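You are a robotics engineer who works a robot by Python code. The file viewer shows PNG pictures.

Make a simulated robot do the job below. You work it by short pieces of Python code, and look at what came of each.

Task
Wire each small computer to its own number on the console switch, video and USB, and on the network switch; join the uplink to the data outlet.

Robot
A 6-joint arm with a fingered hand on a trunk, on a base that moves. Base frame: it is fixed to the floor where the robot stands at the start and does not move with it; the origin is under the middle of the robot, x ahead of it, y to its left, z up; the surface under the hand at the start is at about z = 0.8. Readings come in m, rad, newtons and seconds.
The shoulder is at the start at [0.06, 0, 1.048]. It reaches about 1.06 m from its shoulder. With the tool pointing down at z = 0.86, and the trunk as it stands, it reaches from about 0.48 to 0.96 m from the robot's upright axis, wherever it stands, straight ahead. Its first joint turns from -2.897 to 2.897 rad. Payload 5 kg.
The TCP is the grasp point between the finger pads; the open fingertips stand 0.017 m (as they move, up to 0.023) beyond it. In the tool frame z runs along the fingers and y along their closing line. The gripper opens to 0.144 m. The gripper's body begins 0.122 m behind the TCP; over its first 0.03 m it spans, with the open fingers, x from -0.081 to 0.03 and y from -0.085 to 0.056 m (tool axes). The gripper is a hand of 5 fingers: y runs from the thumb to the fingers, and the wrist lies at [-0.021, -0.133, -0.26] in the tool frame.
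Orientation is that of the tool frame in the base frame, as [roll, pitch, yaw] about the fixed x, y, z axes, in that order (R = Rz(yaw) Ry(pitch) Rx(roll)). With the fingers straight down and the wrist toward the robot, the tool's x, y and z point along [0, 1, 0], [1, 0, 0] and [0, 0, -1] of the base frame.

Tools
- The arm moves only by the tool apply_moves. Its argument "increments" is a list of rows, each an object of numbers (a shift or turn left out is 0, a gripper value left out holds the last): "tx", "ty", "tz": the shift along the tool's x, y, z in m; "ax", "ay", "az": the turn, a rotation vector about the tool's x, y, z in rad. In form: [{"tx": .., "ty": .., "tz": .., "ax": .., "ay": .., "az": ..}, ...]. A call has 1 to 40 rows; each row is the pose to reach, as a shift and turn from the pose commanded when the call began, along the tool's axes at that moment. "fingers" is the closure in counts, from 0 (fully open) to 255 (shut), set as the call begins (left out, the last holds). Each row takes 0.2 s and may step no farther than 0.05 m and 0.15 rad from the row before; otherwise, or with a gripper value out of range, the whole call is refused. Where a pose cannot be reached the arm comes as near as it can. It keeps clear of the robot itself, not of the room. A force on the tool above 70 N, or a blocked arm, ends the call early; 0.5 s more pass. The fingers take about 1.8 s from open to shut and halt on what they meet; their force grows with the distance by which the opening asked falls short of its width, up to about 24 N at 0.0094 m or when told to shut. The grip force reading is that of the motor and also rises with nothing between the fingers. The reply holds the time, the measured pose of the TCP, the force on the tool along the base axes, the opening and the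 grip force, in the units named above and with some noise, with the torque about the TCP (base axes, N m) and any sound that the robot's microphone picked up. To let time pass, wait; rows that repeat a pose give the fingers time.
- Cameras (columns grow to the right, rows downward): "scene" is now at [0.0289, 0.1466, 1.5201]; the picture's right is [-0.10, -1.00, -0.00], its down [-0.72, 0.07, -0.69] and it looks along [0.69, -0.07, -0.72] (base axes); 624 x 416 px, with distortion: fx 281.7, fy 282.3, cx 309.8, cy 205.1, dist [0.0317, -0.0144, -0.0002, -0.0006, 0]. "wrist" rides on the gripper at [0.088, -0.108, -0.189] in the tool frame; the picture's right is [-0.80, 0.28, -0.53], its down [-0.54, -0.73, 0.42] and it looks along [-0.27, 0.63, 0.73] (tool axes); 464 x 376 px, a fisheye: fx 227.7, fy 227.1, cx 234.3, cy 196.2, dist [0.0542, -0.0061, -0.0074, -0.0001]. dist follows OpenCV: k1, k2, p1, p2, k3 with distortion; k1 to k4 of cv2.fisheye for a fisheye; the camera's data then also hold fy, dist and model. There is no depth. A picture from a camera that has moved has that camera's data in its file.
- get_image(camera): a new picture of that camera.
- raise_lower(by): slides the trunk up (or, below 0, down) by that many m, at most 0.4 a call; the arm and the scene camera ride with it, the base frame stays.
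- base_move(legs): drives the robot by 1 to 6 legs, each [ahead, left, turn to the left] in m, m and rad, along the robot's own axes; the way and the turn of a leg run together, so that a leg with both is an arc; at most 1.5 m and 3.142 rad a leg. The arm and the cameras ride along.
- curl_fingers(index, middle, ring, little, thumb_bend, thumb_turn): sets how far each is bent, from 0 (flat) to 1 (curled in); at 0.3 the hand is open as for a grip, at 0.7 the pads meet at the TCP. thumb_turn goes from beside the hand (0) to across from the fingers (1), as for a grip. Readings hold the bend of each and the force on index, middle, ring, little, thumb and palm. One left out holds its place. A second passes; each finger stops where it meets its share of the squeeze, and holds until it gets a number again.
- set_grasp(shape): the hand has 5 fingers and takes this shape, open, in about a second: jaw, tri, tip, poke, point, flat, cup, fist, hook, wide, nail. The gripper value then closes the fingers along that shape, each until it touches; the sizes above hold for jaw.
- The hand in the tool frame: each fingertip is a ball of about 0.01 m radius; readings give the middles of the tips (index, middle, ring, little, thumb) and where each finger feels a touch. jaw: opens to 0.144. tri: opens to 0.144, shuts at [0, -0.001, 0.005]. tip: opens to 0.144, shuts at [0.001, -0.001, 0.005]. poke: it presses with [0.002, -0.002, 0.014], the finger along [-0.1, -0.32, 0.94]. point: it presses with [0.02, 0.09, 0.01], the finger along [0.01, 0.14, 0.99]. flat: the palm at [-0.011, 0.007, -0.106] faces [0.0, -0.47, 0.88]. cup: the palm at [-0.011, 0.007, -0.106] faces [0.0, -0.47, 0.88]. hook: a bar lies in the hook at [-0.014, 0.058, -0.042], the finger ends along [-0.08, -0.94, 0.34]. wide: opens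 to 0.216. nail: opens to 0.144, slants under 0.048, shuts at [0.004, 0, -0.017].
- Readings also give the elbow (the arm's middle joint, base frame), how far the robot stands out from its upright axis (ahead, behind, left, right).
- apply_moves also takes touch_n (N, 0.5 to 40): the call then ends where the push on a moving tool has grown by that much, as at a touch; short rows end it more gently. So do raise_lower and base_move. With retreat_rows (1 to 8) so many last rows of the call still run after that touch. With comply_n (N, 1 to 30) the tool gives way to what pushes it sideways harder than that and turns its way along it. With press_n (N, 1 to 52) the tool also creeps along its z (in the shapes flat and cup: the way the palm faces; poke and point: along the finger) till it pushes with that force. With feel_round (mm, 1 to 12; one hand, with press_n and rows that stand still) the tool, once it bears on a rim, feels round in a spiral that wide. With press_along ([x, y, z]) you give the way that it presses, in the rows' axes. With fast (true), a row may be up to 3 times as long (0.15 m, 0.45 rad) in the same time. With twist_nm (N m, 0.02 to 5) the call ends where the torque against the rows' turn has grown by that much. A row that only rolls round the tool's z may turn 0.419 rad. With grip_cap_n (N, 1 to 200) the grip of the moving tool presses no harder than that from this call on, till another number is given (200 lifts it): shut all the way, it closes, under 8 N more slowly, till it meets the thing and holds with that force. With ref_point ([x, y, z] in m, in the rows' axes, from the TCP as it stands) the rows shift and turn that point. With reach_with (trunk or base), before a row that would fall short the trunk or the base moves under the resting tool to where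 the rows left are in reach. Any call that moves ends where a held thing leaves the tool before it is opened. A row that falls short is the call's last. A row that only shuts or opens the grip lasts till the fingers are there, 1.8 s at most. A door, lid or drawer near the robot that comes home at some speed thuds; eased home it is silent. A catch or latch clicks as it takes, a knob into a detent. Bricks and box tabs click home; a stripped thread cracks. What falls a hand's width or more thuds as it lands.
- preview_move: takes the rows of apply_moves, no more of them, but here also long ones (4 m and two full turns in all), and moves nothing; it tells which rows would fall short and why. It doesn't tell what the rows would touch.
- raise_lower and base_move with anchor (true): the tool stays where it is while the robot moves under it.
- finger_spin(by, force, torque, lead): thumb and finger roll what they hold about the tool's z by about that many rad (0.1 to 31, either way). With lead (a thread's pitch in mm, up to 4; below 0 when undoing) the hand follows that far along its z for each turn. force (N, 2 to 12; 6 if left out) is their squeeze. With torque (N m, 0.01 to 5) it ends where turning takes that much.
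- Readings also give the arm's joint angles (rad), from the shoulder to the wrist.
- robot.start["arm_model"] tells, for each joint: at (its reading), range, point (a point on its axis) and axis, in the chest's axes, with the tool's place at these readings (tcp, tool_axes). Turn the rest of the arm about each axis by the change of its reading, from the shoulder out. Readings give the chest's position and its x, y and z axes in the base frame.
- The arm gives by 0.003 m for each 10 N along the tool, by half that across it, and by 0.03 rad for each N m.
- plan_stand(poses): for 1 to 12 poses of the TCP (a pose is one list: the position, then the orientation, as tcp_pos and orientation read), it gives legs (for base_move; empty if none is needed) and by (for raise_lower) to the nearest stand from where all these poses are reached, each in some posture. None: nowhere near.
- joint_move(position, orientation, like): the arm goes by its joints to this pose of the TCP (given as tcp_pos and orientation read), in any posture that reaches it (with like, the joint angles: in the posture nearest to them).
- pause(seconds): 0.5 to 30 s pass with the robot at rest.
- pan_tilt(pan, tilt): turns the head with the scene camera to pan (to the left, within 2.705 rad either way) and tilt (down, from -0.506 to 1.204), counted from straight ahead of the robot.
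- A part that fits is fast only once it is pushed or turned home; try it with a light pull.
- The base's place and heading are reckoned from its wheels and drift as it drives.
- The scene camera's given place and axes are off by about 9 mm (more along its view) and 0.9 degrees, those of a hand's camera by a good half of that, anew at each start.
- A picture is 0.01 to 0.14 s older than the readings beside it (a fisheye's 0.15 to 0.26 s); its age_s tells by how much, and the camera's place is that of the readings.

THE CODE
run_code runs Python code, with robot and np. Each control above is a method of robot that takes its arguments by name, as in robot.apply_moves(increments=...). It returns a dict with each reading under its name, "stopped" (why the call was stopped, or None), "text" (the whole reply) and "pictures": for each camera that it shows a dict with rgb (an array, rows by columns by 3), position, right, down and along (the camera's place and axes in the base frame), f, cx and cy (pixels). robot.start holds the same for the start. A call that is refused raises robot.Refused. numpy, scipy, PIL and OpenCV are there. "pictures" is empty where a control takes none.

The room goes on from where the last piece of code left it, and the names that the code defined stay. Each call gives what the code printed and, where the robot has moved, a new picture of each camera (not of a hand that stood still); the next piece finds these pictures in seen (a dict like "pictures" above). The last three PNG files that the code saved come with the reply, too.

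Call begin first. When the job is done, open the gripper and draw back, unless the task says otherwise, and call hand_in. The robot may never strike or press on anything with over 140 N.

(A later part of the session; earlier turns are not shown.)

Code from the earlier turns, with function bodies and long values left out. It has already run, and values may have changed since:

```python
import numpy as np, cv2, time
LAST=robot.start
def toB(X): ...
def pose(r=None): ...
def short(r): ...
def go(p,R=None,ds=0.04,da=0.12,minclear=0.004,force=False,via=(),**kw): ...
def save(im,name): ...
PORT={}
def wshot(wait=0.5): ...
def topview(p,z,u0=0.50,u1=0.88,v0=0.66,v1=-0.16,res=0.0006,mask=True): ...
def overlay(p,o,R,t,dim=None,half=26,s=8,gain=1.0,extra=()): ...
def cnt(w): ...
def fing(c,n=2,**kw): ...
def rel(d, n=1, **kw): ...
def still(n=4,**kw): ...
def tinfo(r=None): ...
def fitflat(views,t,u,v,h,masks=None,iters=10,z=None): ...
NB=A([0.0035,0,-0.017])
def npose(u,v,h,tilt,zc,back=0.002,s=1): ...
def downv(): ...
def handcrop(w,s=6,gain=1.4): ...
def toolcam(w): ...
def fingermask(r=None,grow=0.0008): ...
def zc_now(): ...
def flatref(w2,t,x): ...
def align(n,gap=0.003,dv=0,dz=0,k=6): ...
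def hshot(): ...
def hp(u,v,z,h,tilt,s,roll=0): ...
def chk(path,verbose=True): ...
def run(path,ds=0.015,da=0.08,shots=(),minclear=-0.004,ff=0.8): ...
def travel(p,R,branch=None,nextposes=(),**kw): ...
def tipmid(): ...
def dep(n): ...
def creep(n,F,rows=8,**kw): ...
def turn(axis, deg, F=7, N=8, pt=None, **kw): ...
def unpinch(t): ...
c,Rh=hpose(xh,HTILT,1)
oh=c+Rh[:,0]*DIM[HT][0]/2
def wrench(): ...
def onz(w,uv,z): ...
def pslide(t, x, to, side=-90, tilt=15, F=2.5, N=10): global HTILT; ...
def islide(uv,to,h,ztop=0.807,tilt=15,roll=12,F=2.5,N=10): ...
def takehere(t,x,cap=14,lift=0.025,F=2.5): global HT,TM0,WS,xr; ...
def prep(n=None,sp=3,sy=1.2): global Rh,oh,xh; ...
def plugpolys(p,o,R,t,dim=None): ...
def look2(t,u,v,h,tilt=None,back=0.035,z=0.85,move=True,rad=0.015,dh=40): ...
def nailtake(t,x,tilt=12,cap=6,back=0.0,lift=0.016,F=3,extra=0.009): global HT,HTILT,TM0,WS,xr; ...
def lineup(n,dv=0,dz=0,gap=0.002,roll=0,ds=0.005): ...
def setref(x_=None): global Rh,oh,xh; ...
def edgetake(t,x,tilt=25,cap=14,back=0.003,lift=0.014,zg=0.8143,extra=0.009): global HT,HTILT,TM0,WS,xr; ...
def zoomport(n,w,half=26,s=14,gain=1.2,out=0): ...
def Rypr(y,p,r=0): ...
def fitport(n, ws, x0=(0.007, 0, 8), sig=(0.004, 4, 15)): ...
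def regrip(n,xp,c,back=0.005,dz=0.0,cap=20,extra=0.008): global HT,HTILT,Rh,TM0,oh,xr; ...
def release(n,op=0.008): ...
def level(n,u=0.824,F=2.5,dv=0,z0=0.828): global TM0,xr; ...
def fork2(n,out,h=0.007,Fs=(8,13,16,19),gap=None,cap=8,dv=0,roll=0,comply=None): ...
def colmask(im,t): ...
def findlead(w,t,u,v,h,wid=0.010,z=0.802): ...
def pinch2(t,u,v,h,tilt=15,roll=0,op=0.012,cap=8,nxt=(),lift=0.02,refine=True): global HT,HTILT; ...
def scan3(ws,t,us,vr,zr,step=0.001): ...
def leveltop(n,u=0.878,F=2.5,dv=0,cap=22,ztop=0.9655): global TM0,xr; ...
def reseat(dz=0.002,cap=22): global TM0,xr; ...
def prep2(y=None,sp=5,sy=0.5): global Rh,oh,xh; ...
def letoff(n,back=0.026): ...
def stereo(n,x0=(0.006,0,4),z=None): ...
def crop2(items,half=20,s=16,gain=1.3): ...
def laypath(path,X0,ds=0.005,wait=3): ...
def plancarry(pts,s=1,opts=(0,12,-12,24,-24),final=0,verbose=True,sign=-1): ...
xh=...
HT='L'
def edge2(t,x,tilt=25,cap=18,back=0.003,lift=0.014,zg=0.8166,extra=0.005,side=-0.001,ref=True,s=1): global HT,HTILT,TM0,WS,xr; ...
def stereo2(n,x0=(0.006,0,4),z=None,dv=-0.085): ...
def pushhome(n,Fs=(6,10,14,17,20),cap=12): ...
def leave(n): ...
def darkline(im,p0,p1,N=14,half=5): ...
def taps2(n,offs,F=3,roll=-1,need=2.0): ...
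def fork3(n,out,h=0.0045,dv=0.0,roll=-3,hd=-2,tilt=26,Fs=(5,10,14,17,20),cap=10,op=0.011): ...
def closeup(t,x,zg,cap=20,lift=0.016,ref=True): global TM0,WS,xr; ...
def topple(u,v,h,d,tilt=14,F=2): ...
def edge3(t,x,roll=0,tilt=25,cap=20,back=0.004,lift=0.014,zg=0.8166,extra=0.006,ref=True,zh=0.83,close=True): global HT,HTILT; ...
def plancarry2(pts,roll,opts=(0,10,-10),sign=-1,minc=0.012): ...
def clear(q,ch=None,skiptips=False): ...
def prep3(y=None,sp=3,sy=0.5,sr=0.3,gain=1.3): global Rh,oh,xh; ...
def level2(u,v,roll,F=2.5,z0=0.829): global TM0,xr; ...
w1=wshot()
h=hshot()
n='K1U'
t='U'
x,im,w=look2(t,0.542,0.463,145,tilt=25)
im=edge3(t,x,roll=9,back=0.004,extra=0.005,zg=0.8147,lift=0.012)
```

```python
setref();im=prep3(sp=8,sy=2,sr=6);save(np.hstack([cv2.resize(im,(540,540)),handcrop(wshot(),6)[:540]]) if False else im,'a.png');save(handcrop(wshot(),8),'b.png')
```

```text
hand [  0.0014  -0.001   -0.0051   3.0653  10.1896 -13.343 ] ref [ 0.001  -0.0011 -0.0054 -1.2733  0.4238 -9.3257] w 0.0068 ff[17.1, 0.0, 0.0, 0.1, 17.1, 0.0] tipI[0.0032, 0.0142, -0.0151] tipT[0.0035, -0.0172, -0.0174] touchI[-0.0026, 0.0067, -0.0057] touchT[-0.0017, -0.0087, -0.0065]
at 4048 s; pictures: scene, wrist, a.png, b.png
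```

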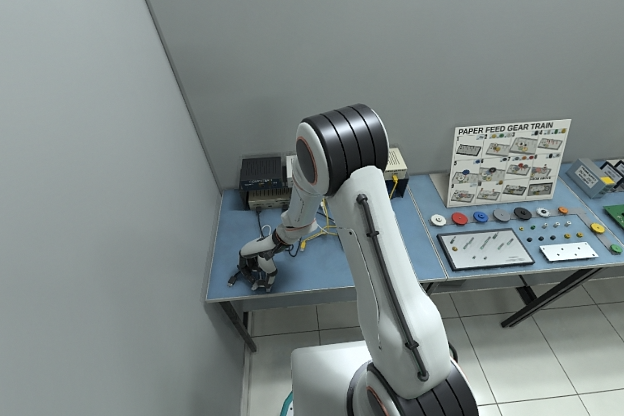

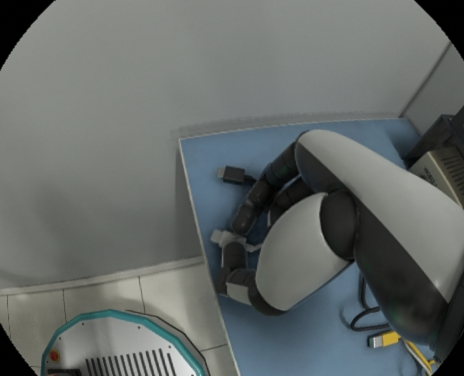

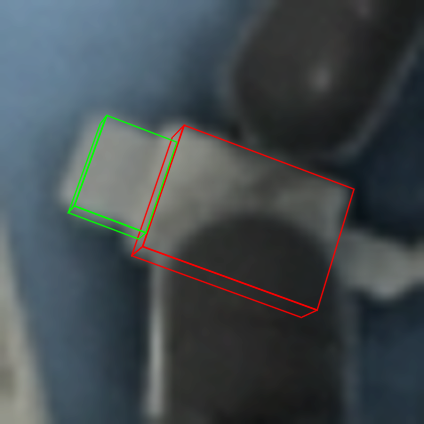

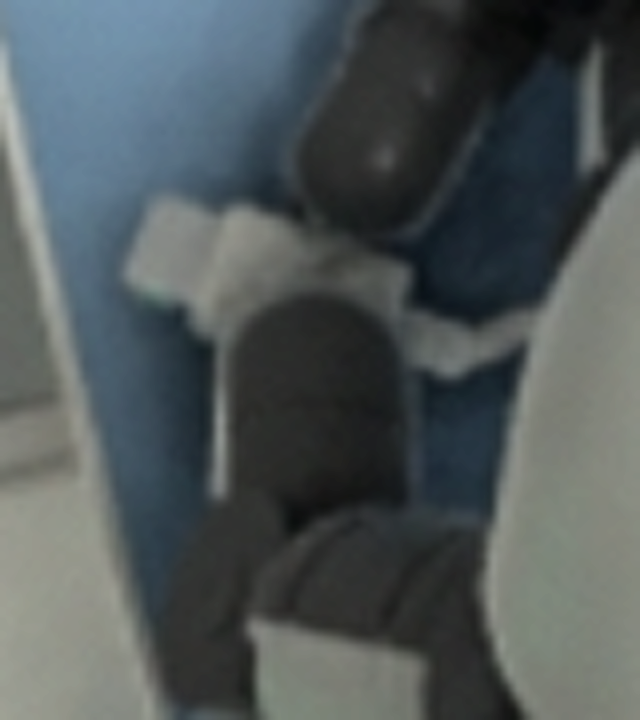

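```python
r=rel([0,0,0.818-zc_now()],n=4);r=still(8,press_n=2,press_along=downv());print('set zc %.4f'%zc_now(),tinfo())
w0=wshot()
fing(cnt(0.0205),n=4,grip_cap_n=200);print(short(LAST),tinfo(),zc_now())
w1=wshot();x2,(o,Rp)=fitflat([w1],t,*x,masks=[fingermask()]);print(x2)
save(np.hstack([handcrop(w0,5),handcrop(w1,5),cv2.resize(overlay(w1,o,Rp,t,gain=1.2),(450,450))]),'a.png')
X=toB(pose()[0]+pose()[1]@NB);print(X)
```

```text
set zc 0.8155 ff[17.8, 0.0, 0.1, 0.0, 18.4, 0.1] tipI[0.0032, 0.0142, -0.0151] tipT[0.0035, -0.0172, -0.0174] touchI[-0.002, 0.0068, -0.0053] touchT[-0.0017, -0.0093, -0.0057]
B[0.5438 0.4641 0.7978] F[1.5 0.4 3.2] w0.0211 ff0.1 st=None  ff[2.9, 0.0, 0.0, 0.1, 0.1, 0.0] tipI[0.004, 0.0208, -0.0153] tipT[0.0028, -0.0222, -0.0179] touchI[-0.0041, 0.0254, -0.0079] touchTNone 0.8144749363663479
[  0.5426   0.4622 144.4912]
[0.5481 0.4641 0.8142]
at 4054 s; pictures: scene, wrist, a.png
```

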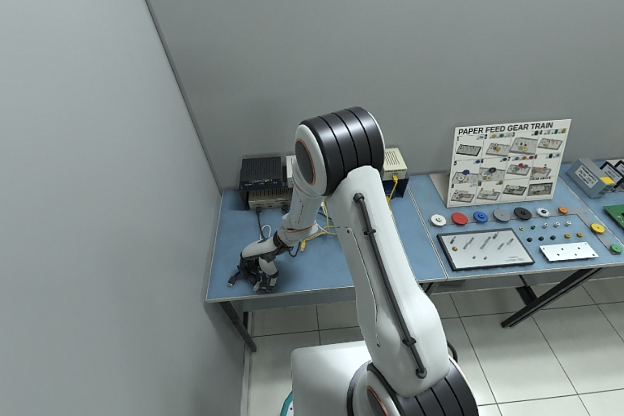

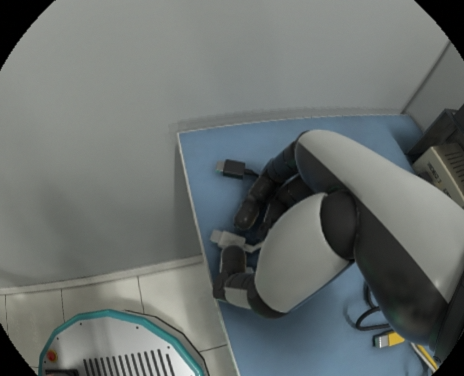

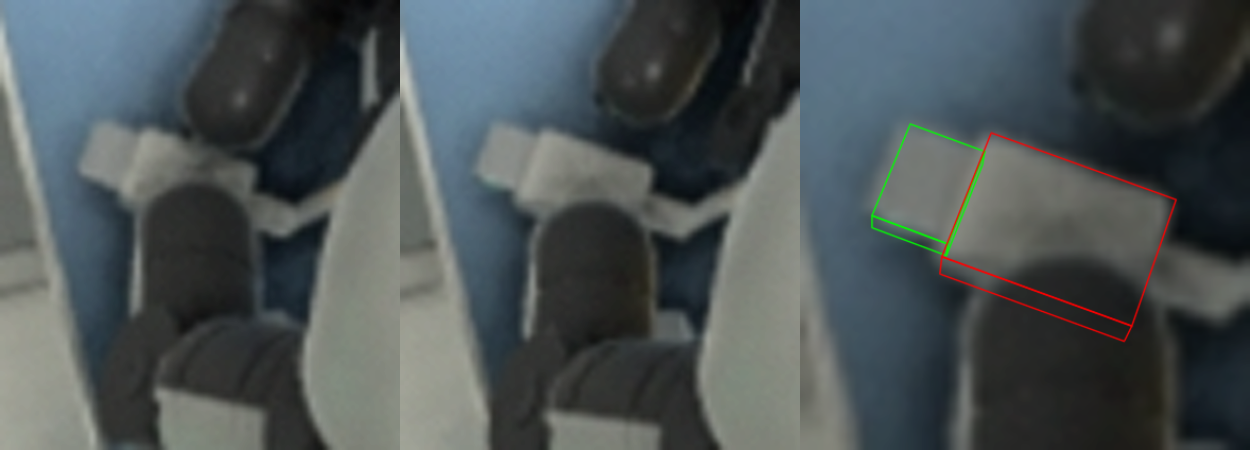

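```python
r=still(6,press_n=1,press_along=downv());print(zc_now(),tinfo())
ws=[wshot()]
for cap in (5,12,20):
    r=still(10 if cap==5 else 5,fingers=255,grip_cap_n=cap);print(cap,'zc %.4f'%zc_now(),short(r),tinfo());ws.append(wshot())
save(np.hstack([handcrop(w_,4) for w_ in ws]),'a.png')
for w_ in ws: print(fitflat([w_],t,*x2,masks=[fingermask()])[0])
```

```text
0.8149779696116625 ff[0.1, 0.0, 0.0, 0.1, 0.1, 0.0] tipI[0.0039, 0.0207, -0.0159] tipT[0.0028, -0.0222, -0.0179] touchINone touchTNone
5 zc 0.8145 B[0.5432 0.4635 0.7978] F[ 0.6 -0.   1.2] w0.0093 ff5.4 st=None  ff[4.5, 0.0, 0.0, 0.0, 4.7, 0.1] tipI[0.0045, 0.0128, -0.0175] tipT[0.003, -0.0169, -0.0182] touchI[-0.0005, 0.007, -0.0076] touchT[-0.0025, -0.0092, -0.0068]
12 zc 0.8149 B[0.5431 0.4637 0.7982] F[-0.8 -0.   2.1] w0.0079 ff11.6 st=None  ff[10.9, 0.1, 0.0, 0.0, 10.5, 0.0] tipI[0.0041, 0.014, -0.0149] tipT[0.0034, -0.0179, -0.0169] touchI[-0.0023, 0.0071, -0.0074] touchT[-0.002, -0.0095, -0.0067]
20 zc 0.8149 B[0.5433 0.4634 0.7982] F[ 0.6 -0.4  1.7] w0.0076 ff20.2 st=None  ff[17.8, 0.0, 0.0, 0.1, 17.7, 0.0] tipI[0.0041, 0.014, -0.0149] tipT[0.0043, -0.0176, -0.017] touchI[-0.0026, 0.0066, -0.0073] touchT[-0.0011, -0.0085, -0.0057]
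[  0.5427   0.4622 144.5913]
[  0.5436   0.4632 147.2646]
[  0.5432   0.463  145.4543]
[  0.5432   0.4633 142.0131]
at 4063 s; pictures: scene, wrist, a.png
```

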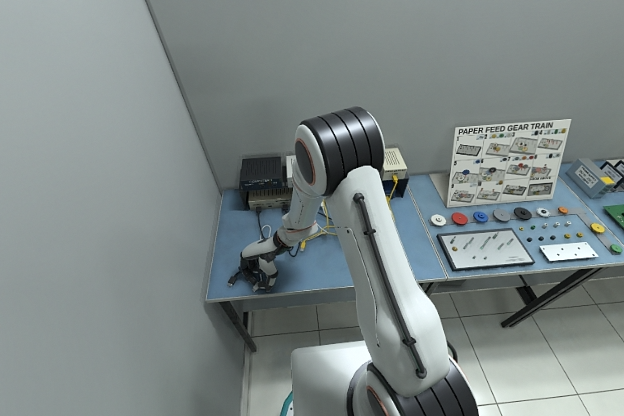

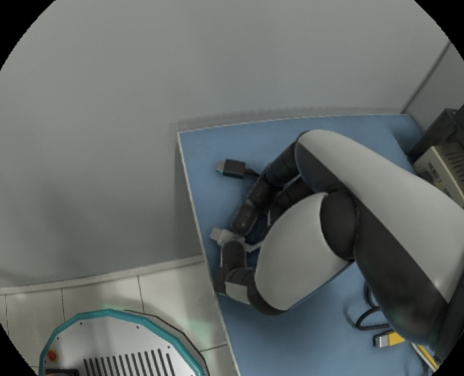

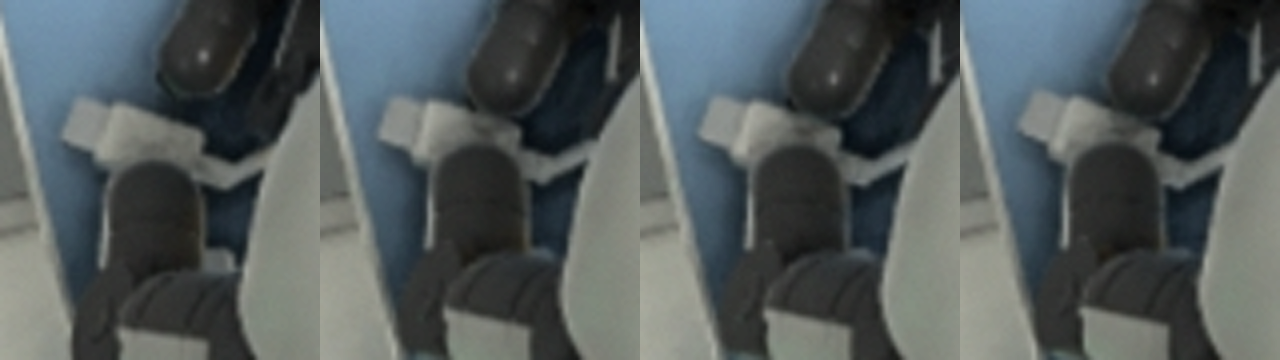

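```python
xr,im0=flatref(ws[-1],t,x2);TM0=tipmid()
r=rel([0,0,0.012],n=4);r=still(3);print(short(r),tinfo())
setref();im=prep3(sp=5,sy=2,sr=4);save(np.hstack([cv2.resize(im0,(450,450)),cv2.resize(im,(450,450)),handcrop(wshot(),5)]),'a.png')
```

```text
flatref [ 0.002  -0.0005 -0.0056 -4.0188  0.8298 -9.2162]
B[0.5429 0.4627 0.8103] F[ 0.5 -0.7  0. ] w0.0070 ff19.6 st=None  ff[17.5, 0.0, 0.0, 0.1, 17.6, 0.1] tipI[0.0041, 0.014, -0.0149] tipT[0.0043, -0.0176, -0.017] touchI[-0.0019, 0.0072, -0.0067] touchT[-0.0016, -0.009, -0.0059]
hand [ 0.0026 -0.0005 -0.0051  1.3668 10.7014 -2.5071] ref [ 0.002  -0.0005 -0.0056 -4.0188  0.8298 -9.2162] w 0.007 ff[17.5, 0.0, 0.0, 0.0, 17.5, 0.0] tipI[0.0041, 0.014, -0.0149] tipT[0.0043, -0.0176, -0.017] touchI[-0.0023, 0.0076, -0.0069] touchT[-0.0018, -0.0092, -0.0057]
at 4066 s; pictures: scene, wrist, a.png
```

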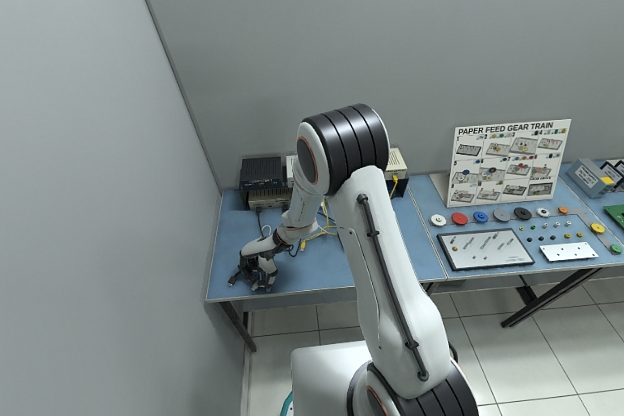

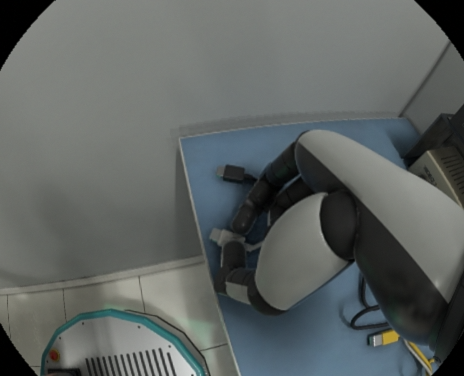

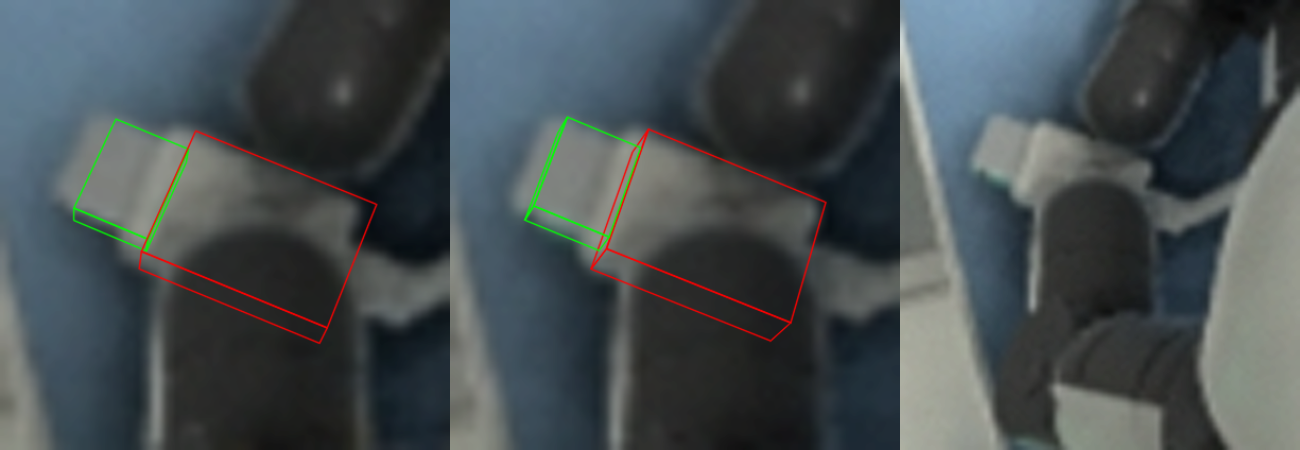

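```python
pts=[(0.555,0.455,0.86,146),(0.60,0.44,0.89,115),(0.61,0.43,0.89,80),(0.61,0.425,0.89,40),(0.61,0.42,0.89,5),(0.70,0.42,0.89,0)]
path=plancarry2(pts,9);ok=chk(path);print(ok)
if ok: run(path,ds=0.01,da=0.05,shots=(1,3,5))
```

```text
plan 0.75 [-0.71  0.69  0.    1.83  2.59 -1.06  0.24]
True [-0.71  0.69  0.    1.83  2.59 -1.06  0.24] (0.06017457762201966, 'lwall', 10) 0.29 every row is in reach

True
0 B[0.5505 0.4546 0.8436] F[-0.1 -0.9 -0.2] w0.0068 ff20.3 st=None  16.7 []
1 B[0.5948 0.444  0.8735] F[ 0.2  0.1 -0.5] w0.0068 ff20.0 st=None  16.6 []
2 B[0.6091 0.4329 0.873 ] F[-0.9  0.3 -0.7] w0.0068 ff19.8 st=None  16.9 []
3 B[0.6107 0.4321 0.8737] F[ 0.4 -0.1 -0.7] w0.0068 ff20.3 st=None  16.9 []
4 B[0.6144 0.4212 0.874 ] F[-0.1 -1.  -1.1] w0.0068 ff19.7 st=None  16.9 []
5 B[0.7048 0.4219 0.8735] F[-0.1 -0.1  0.5] w0.0068 ff20.0 st=None  17.0 []
at 4083 s; pictures: scene, wrist, a.png
```

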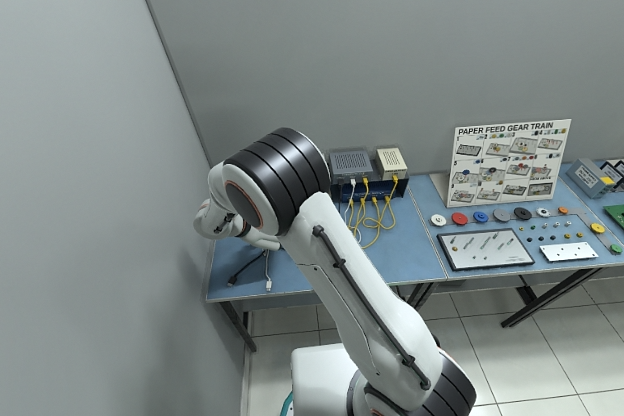

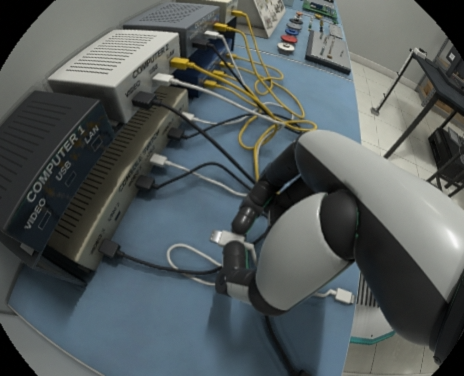

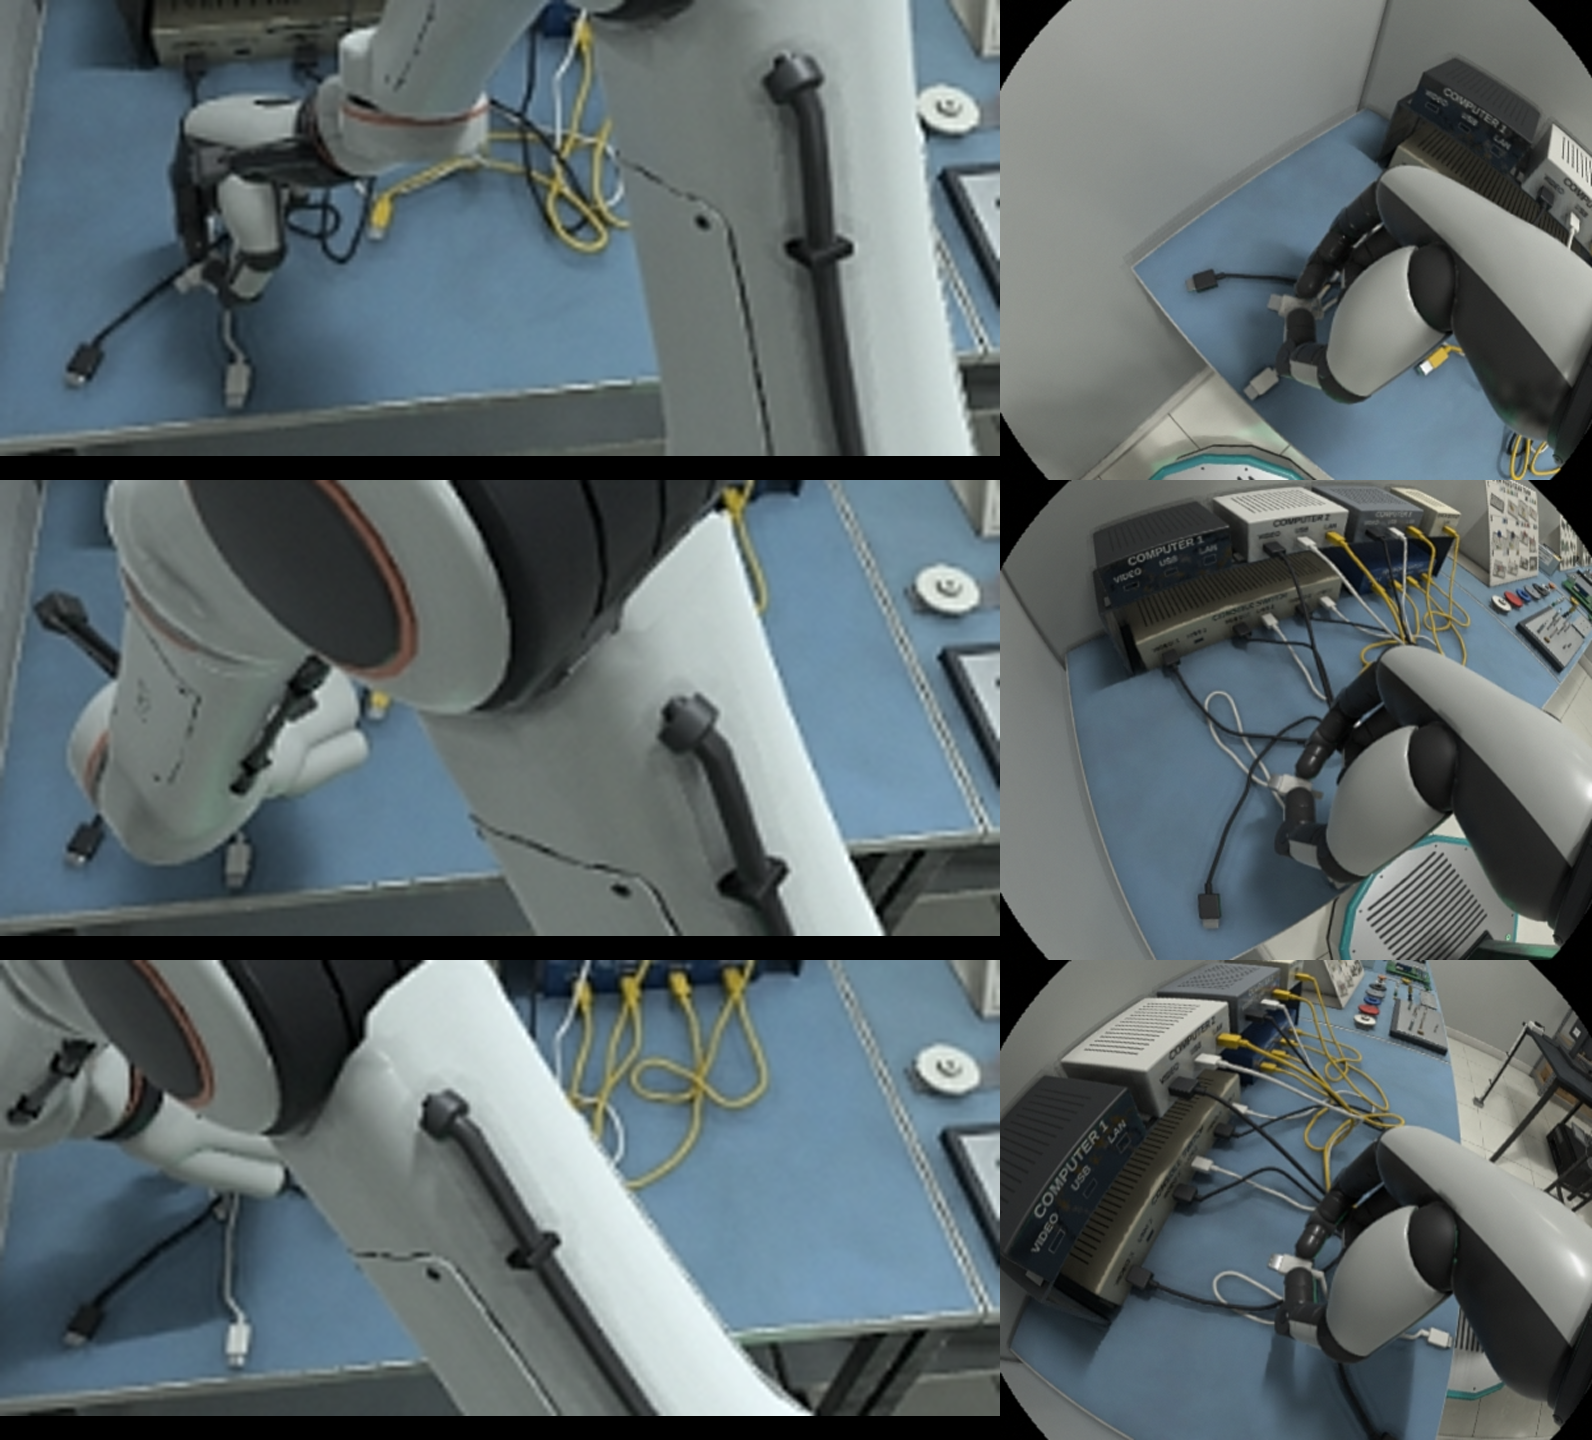

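```python
path=[hp(0.76,0.42,0.875,0,25,1,9),hp(0.80,0.42,0.86,0,25,1,9),hp(0.822,0.418,0.84,0,25,1,9)]
run(path,ds=0.008,da=0.05,shots=(0,1,2));print(tinfo())
im=prep3(sp=5,sy=2,sr=4);save(np.hstack([cv2.resize(im,(450,450)),handcrop(wshot(),5)]),'b.png')
```

```text
0 B[0.7624 0.4227 0.8557] F[ 0.   0.6 -0.7] w0.0054 ff20.1 st=None  17.1 []
1 B[0.8049 0.4209 0.8445] F[-0.3 -0.9 -0.7] w0.0054 ff20.3 st=None  16.9 []
2 B[0.8246 0.4212 0.8242] F[-0.6  0.  -0.3] w0.0055 ff19.9 st=None  17.1 []
ff[18.6, 0.1, 0.0, 0.0, 19.1, 0.0] tipI[0.0054, 0.0144, -0.0147] tipT[0.0035, -0.0168, -0.0172] touchI[-0.0012, 0.0073, -0.0066] touchT[-0.0009, -0.0092, -0.0057]
hand [ 0.0021 -0.0005 -0.0056 -2.0516 -3.4821 -3.6822] ref [ 0.002  -0.0005 -0.0056 -4.0188  0.8298 -9.2162] w 0.0058 ff[18.6, 0.0, 0.0, 0.1, 19.0, 0.0] tipI[0.0054, 0.0144, -0.0147] tipT[0.0035, -0.0168, -0.0172] touchI[-0.0015, 0.0072, -0.0061] touchT[-0.0013, -0.0087, -0.0064]
at 4090 s; pictures: scene, wrist, a.png, b.png
```

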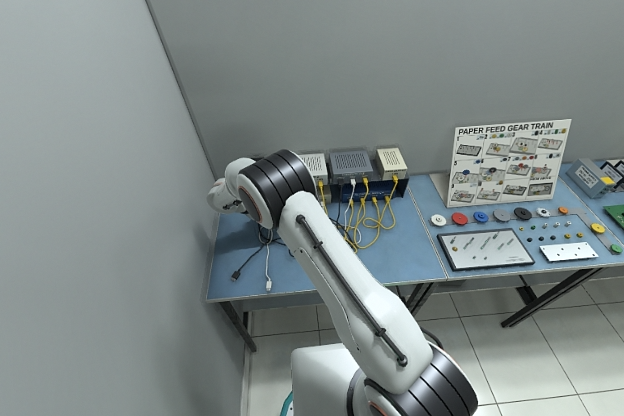

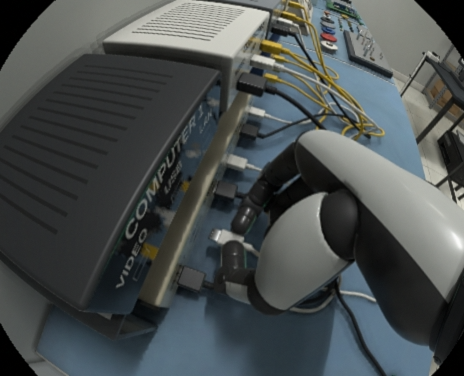

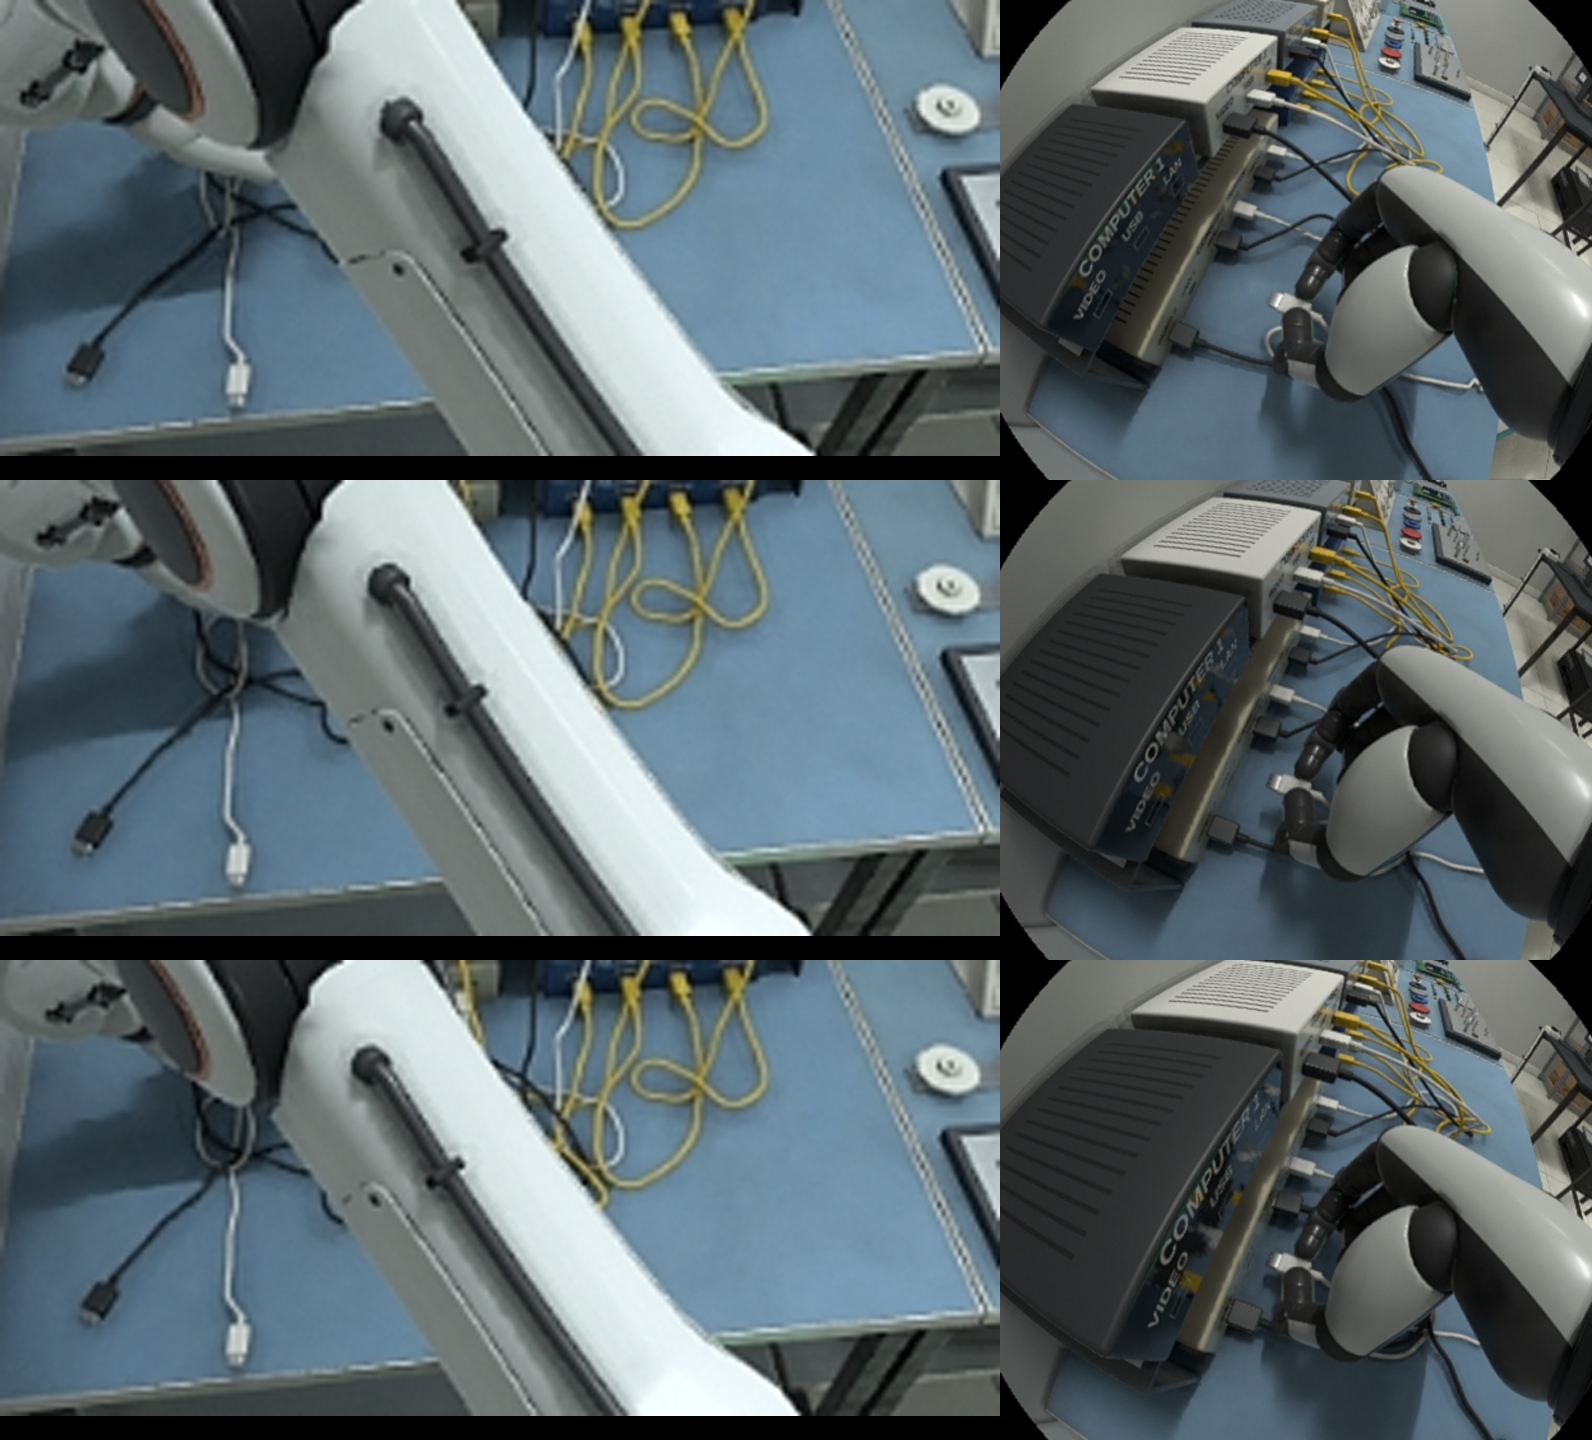

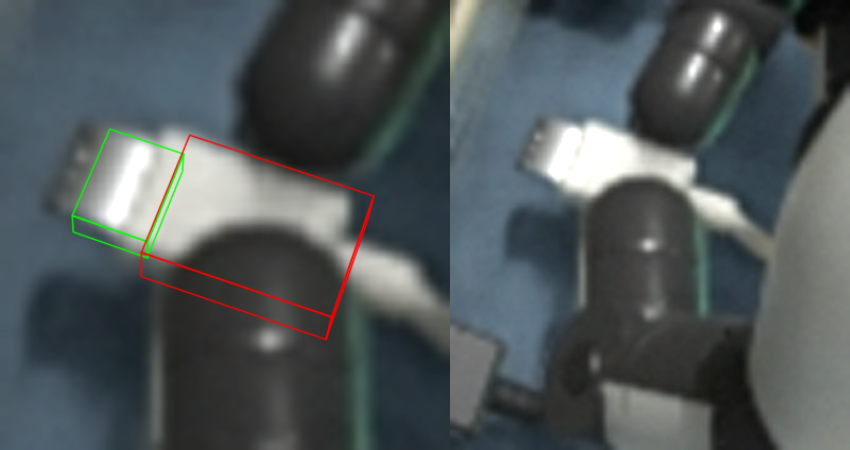

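```python
xr[3]=-2;xr[0]=0.0035
im=level2(0.808,0.403,9,F=3,z0=0.835);save(im,'a.png')
```

```text
zc 0.8155 [0.31, 0.16, 2.51] ff[18.1, 0.0, 0.0, 0.0, 18.7, 0.1] tipI[0.0061, 0.0149, -0.0157] tipT[0.0035, -0.0168, -0.0172] touchI[0.0002, 0.0076, -0.006] touchT[0.0007, -0.009, -0.006] 0.0053
flatref [ 0.0042 -0.0007 -0.0046  4.6075 -0.6263 -8.7037]
hand [ 0.0044 -0.0007 -0.0044  4.913  -0.6308 -3.7054] ref [ 0.0042 -0.0007 -0.0046  4.6075 -0.6263 -8.7037] w 0.0053 ff[17.5, 0.1, 0.0, 0.0, 18.0, 0.1] tipI[0.0061, 0.0149, -0.0157] tipT[0.0035, -0.0168, -0.0172] touchI[0.0007, 0.0071, -0.0062] touchT[0.0013, -0.0092, -0.0058]
at 4099 s; pictures: scene, wrist, a.png
```

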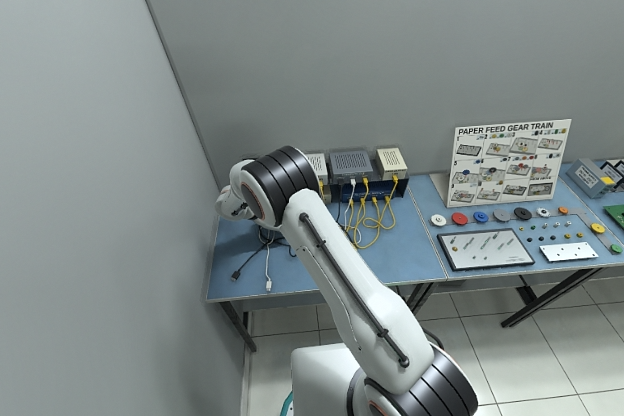

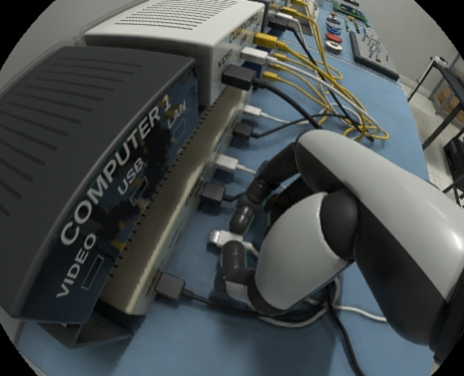

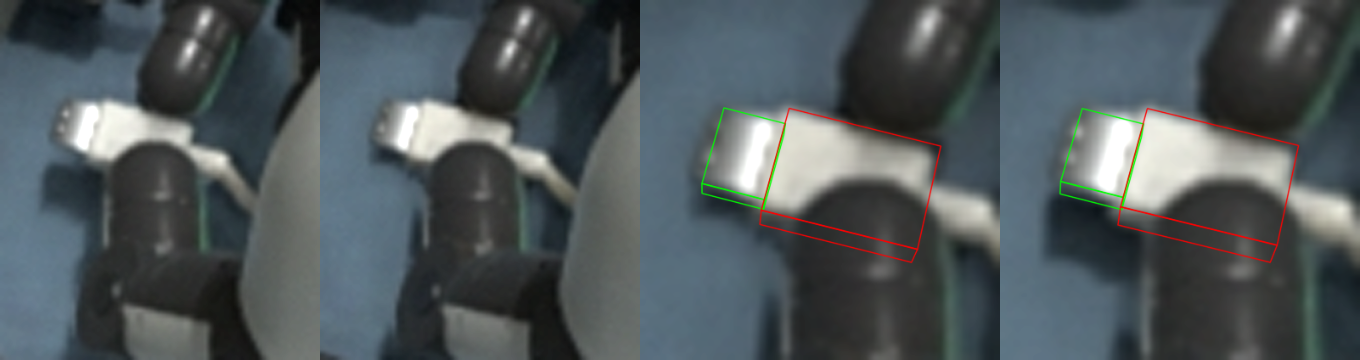

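```python
xr[5]=-8;setref();print(xh)
rel([0,0,0.008],n=3)
lineup(n,0,0,gap=0.003,roll=0);print(short(LAST),tinfo());w=wshot();save(zoomport(n,w,s=8,out=0.0135),'a.png');save(overlay(toolcam(w),oh,Rh,HT,gain=1.2),'b.png')
```

```text
[ 0.0042 -0.0007 -0.0046  4.6075 -0.6263 -8.    ]
align corr mm [ 2.3 -0.6  0.8]
B[0.8365 0.4226 0.8136] F[-0.4  1.1  0.8] w0.0053 ff19.9 st=None  ff[17.4, 0.0, 0.0, 0.1, 18.1, 0.1] tipI[0.0061, 0.0149, -0.0157] tipT[0.0035, -0.0168, -0.0172] touchI[-0.0007, 0.0075, -0.0057] touchT[0.0006, -0.0094, -0.0051]
at 4106 s; pictures: scene, wrist, a.png, b.png
```

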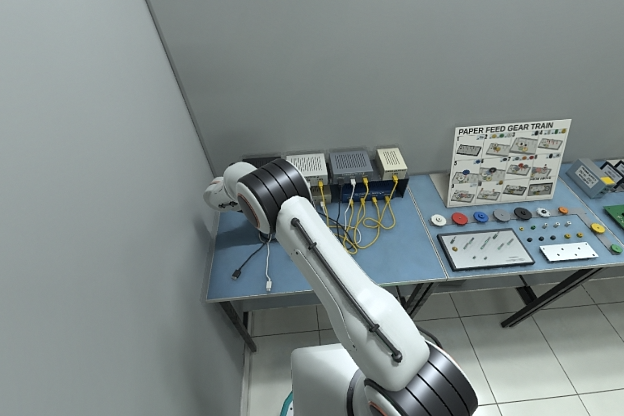

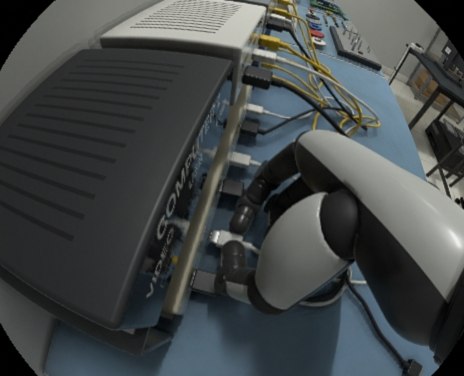

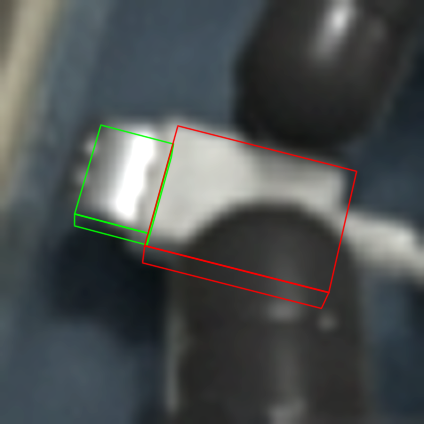

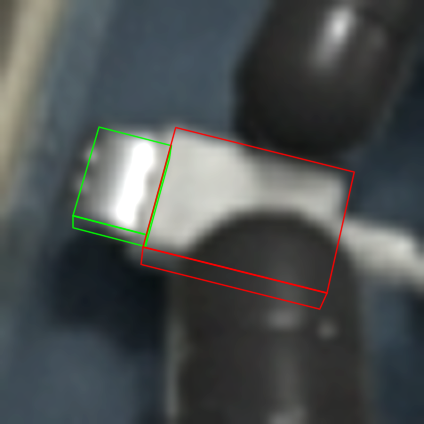

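```python
d,w,r=creep(n,3,rows=13);save(zoomport(n,w,s=8,out=0.0105-d[0]/1000),'a.png')
```

```text
creep 3 N depth [-0.  -2.1  0.3] F [-2.9  0.6 -0.3] ff[17.5, 0.0, 0.0, 0.0, 18.7, 0.1] tipI[0.0061, 0.0149, -0.0157] tipT[0.0035, -0.0168, -0.0172] touchI[-0.0003, 0.0071, -0.0059] touchT[0.0027, -0.0085, -0.0061] []
at 4109 s; pictures: scene, wrist, a.png
```

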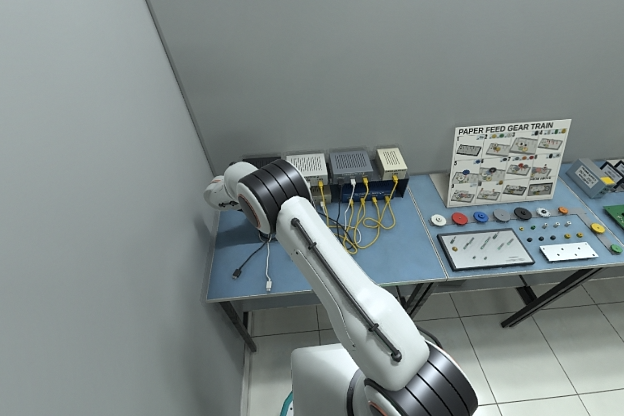

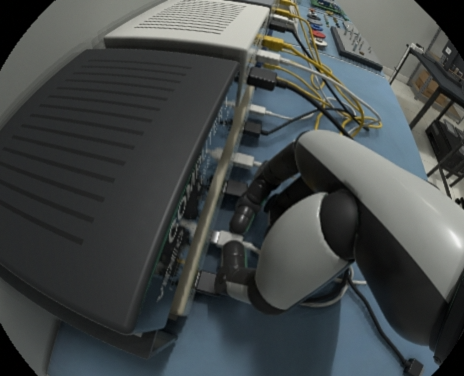

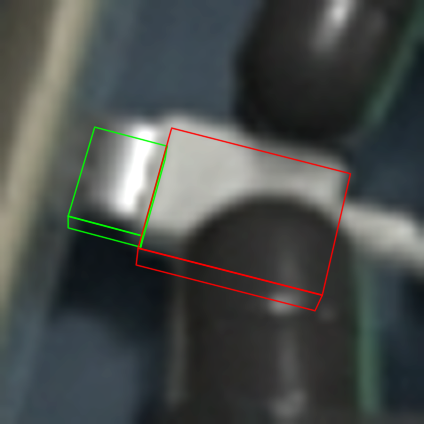

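```python
p,R=pose();print(toB(p+R@oh)-toB(PORT[n]))
```

```text
[-0.0108 -0.0022  0.0006]
at 4109 s; pictures: none, as the robot has not moved
```

```python
rel([-0.003,0,0],n=3);lineup(n,0,0,gap=0.0012,roll=0);still(3);print(np.round(dep(n)[0],1),short(LAST))
d,w,r=creep(n,3,rows=4);d,w,r=creep(n,3,rows=8);save(zoomport(n,w,s=8,out=0.0105-d[0]/1000),'a.png')
```

```text
align corr mm [ 2.4 -1.2  0. ]
[ 0.2 -0.5  0.4] B[0.8391 0.4228 0.8139] F[-1.2 -0.1 -0.4] w0.0050 ff19.0 st=None 
creep 3 N depth [ 0.3  0.9 -0.4] F [-2.4 -0.1  0. ] ff[17.5, 0.0, 0.1, 0.0, 18.4, 0.0] tipI[0.0061, 0.0149, -0.0157] tipT[0.0035, -0.0168, -0.0172] touchI[0.0, 0.007, -0.0063] touchT[0.0016, -0.0093, -0.0062] []
creep 3 N depth [ 0.3  1.1 -0.4] F [-2.9  0.5 -0.5] ff[17.8, 0.1, 0.1, 0.0, 18.7, 0.1] tipI[0.0061, 0.0149, -0.0157] tipT[0.0035, -0.0168, -0.0172] touchI[-0.0003, 0.007, -0.0065] touchT[-0.0002, -0.0091, -0.0059] []
at 4120 s; pictures: scene, wrist, a.png
```

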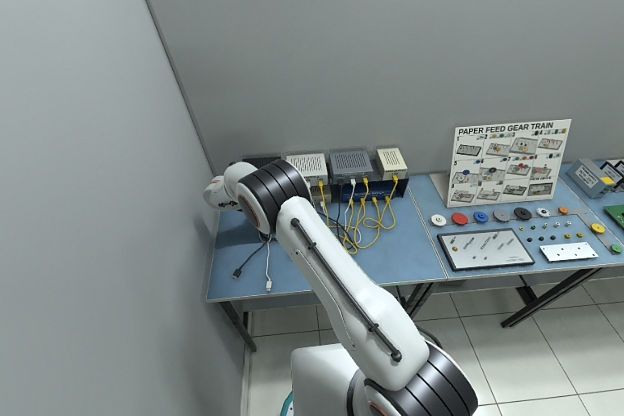

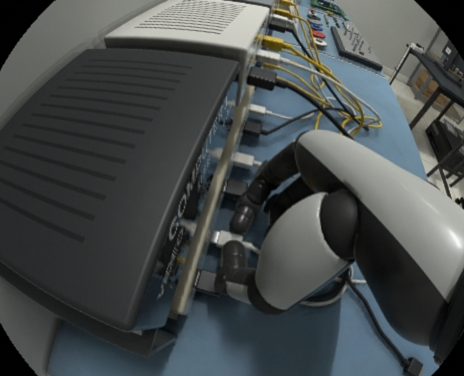

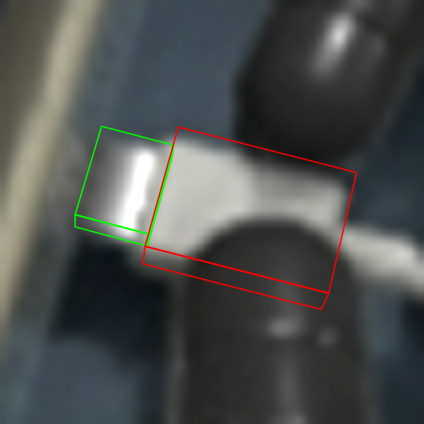

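```python
def tap3(n,dv,dz,F=3,roll=0):
    rel([-0.003,0,0],n=2);still(2);align(n,0.0015,dv/1000,dz/1000);still(2);align(n,0.0012,dv/1000,dz/1000)
    rel([0.004,0,0],n=8,touch_n=2);print('  touch',np.round(dep(n)[0],1),LAST['stopped'] is not None)
    d,w,r=creep(n,F,rows=6);return d,w
for dv,dz in [(0,0),(0,-1.5),(0,1.3)]:
    d,w=tap3(n,dv,dz)
    if d[0]>1.8: break
save(zoomport(n,w,s=8,out=0.0105-d[0]/1000),'a.png')
```

```text
align corr mm [-0.3 -0.2  0.1]
align corr mm [ 0.1  0.3 -0.4]
  touch [0.8 0.  0.1] False
creep 3 N depth [1.2 0.5 0.6] F [-2.5  0.3 -0.4] ff[17.8, 0.0, 0.0, 0.0, 18.7, 0.0] tipI[0.0071, 0.0135, -0.0149] tipT[0.0035, -0.0168, -0.0172] touchI[-0.0001, 0.0068, -0.0061] touchT[-0.0001, -0.0086, -0.0058] []
align corr mm [-0.9 -0.3 -2.1]
align corr mm [ 0.5 -0.7  0.7]
  touch [ 0.1 -0.1 -0.9] False
creep 3 N depth [ 1.2 -0.2 -1.7] F [-3.5  0.4 -0.2] ff[18.0, 0.1, 0.0, 0.1, 19.2, 0.0] tipI[0.0067, 0.0127, -0.0144] tipT[0.0045, -0.0162, -0.0161] touchI[-0.0002, 0.0063, -0.0067] touchT[0.0005, -0.0092, -0.0062] []
align corr mm [-0.2  0.7  2.3]
align corr mm [ 0.2 -0.1 -0.2]
  touch [0.4 0.2 1.1] False
creep 3 N depth [1.1 0.2 0.7] F [-2.6 -0.5 -0.2] ff[18.4, 0.1, 0.1, 0.0, 18.5, 0.0] tipI[0.0067, 0.0125, -0.0157] tipT[0.0032, -0.015, -0.0177] touchI[0.0009, 0.0073, -0.0057] touchT[0.0002, -0.0087, -0.006] []
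at 4160 s; pictures: scene, wrist, a.png
```

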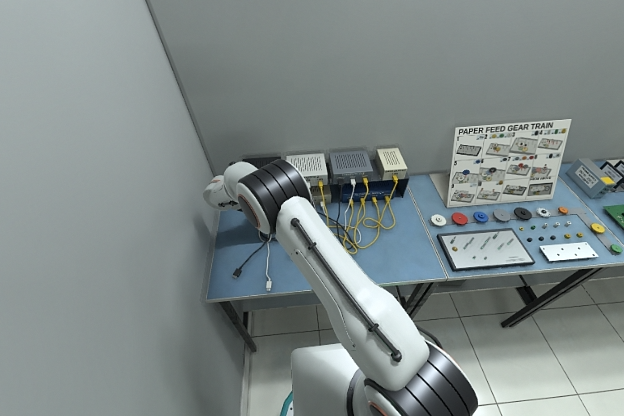

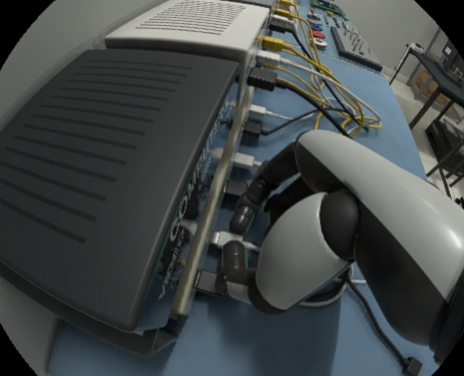

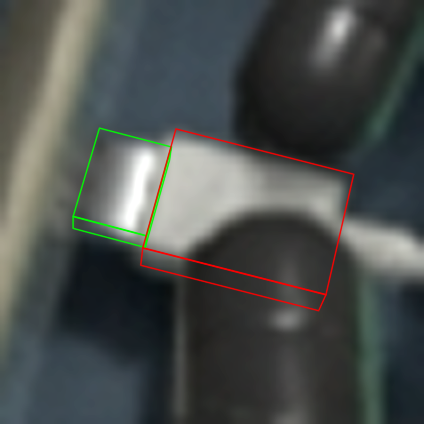

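```python
d,w=tap3(n,0,-0.3)
ims=[zoomport(n,w,s=6,out=0.0105-d[0]/1000)]
for deg in (-4,8,4):
    d,w,r=turn(0,deg,3.5);ims.append(zoomport(n,w,s=6,out=0.0105-d[0]/1000));print(LAST['width'])
    if d[0]>2.5: break
save(np.hstack(ims),'a.png')
```

```text
align corr mm [-0.7 -0.3 -0.8]
align corr mm [ 0.1 -0.5  0.1]
  touch [ 0.4 -1.  -0.3] False
creep 3 N depth [ 1.7 -0.7 -0.4] F [-3.5  0.4  0.8] ff[18.3, 0.0, 0.0, 0.0, 19.3, 0.0] tipI[0.0062, 0.0131, -0.0153] tipT[0.0032, -0.015, -0.0177] touchI[-0.0006, 0.0071, -0.0054] touchT[0.001, -0.0091, -0.006] []
turn 0 -4 depth [ 2.5 -1.1  0.3] F [-3.1  1.   0.2] ff[17.8, 0.0, 0.1, 0.1, 19.9, 0.0] tipI[0.0062, 0.0131, -0.0153] tipT[0.0032, -0.015, -0.0177] touchI[0.0001, 0.0072, -0.0058] touchT[0.0017, -0.009, -0.0059] []
0.0054
turn 0 8 depth [ 2.5 -1.1 -0.1] F [-3.1  0.9 -0.3] ff[17.7, 0.1, 0.1, 0.0, 19.9, 0.1] tipI[0.0062, 0.0131, -0.0153] tipT[0.0032, -0.015, -0.0177] touchI[-0.0001, 0.0058, -0.0055] touchT[0.0019, -0.0085, -0.0061] []
0.005
at 4178 s; pictures: scene, wrist, a.png
```

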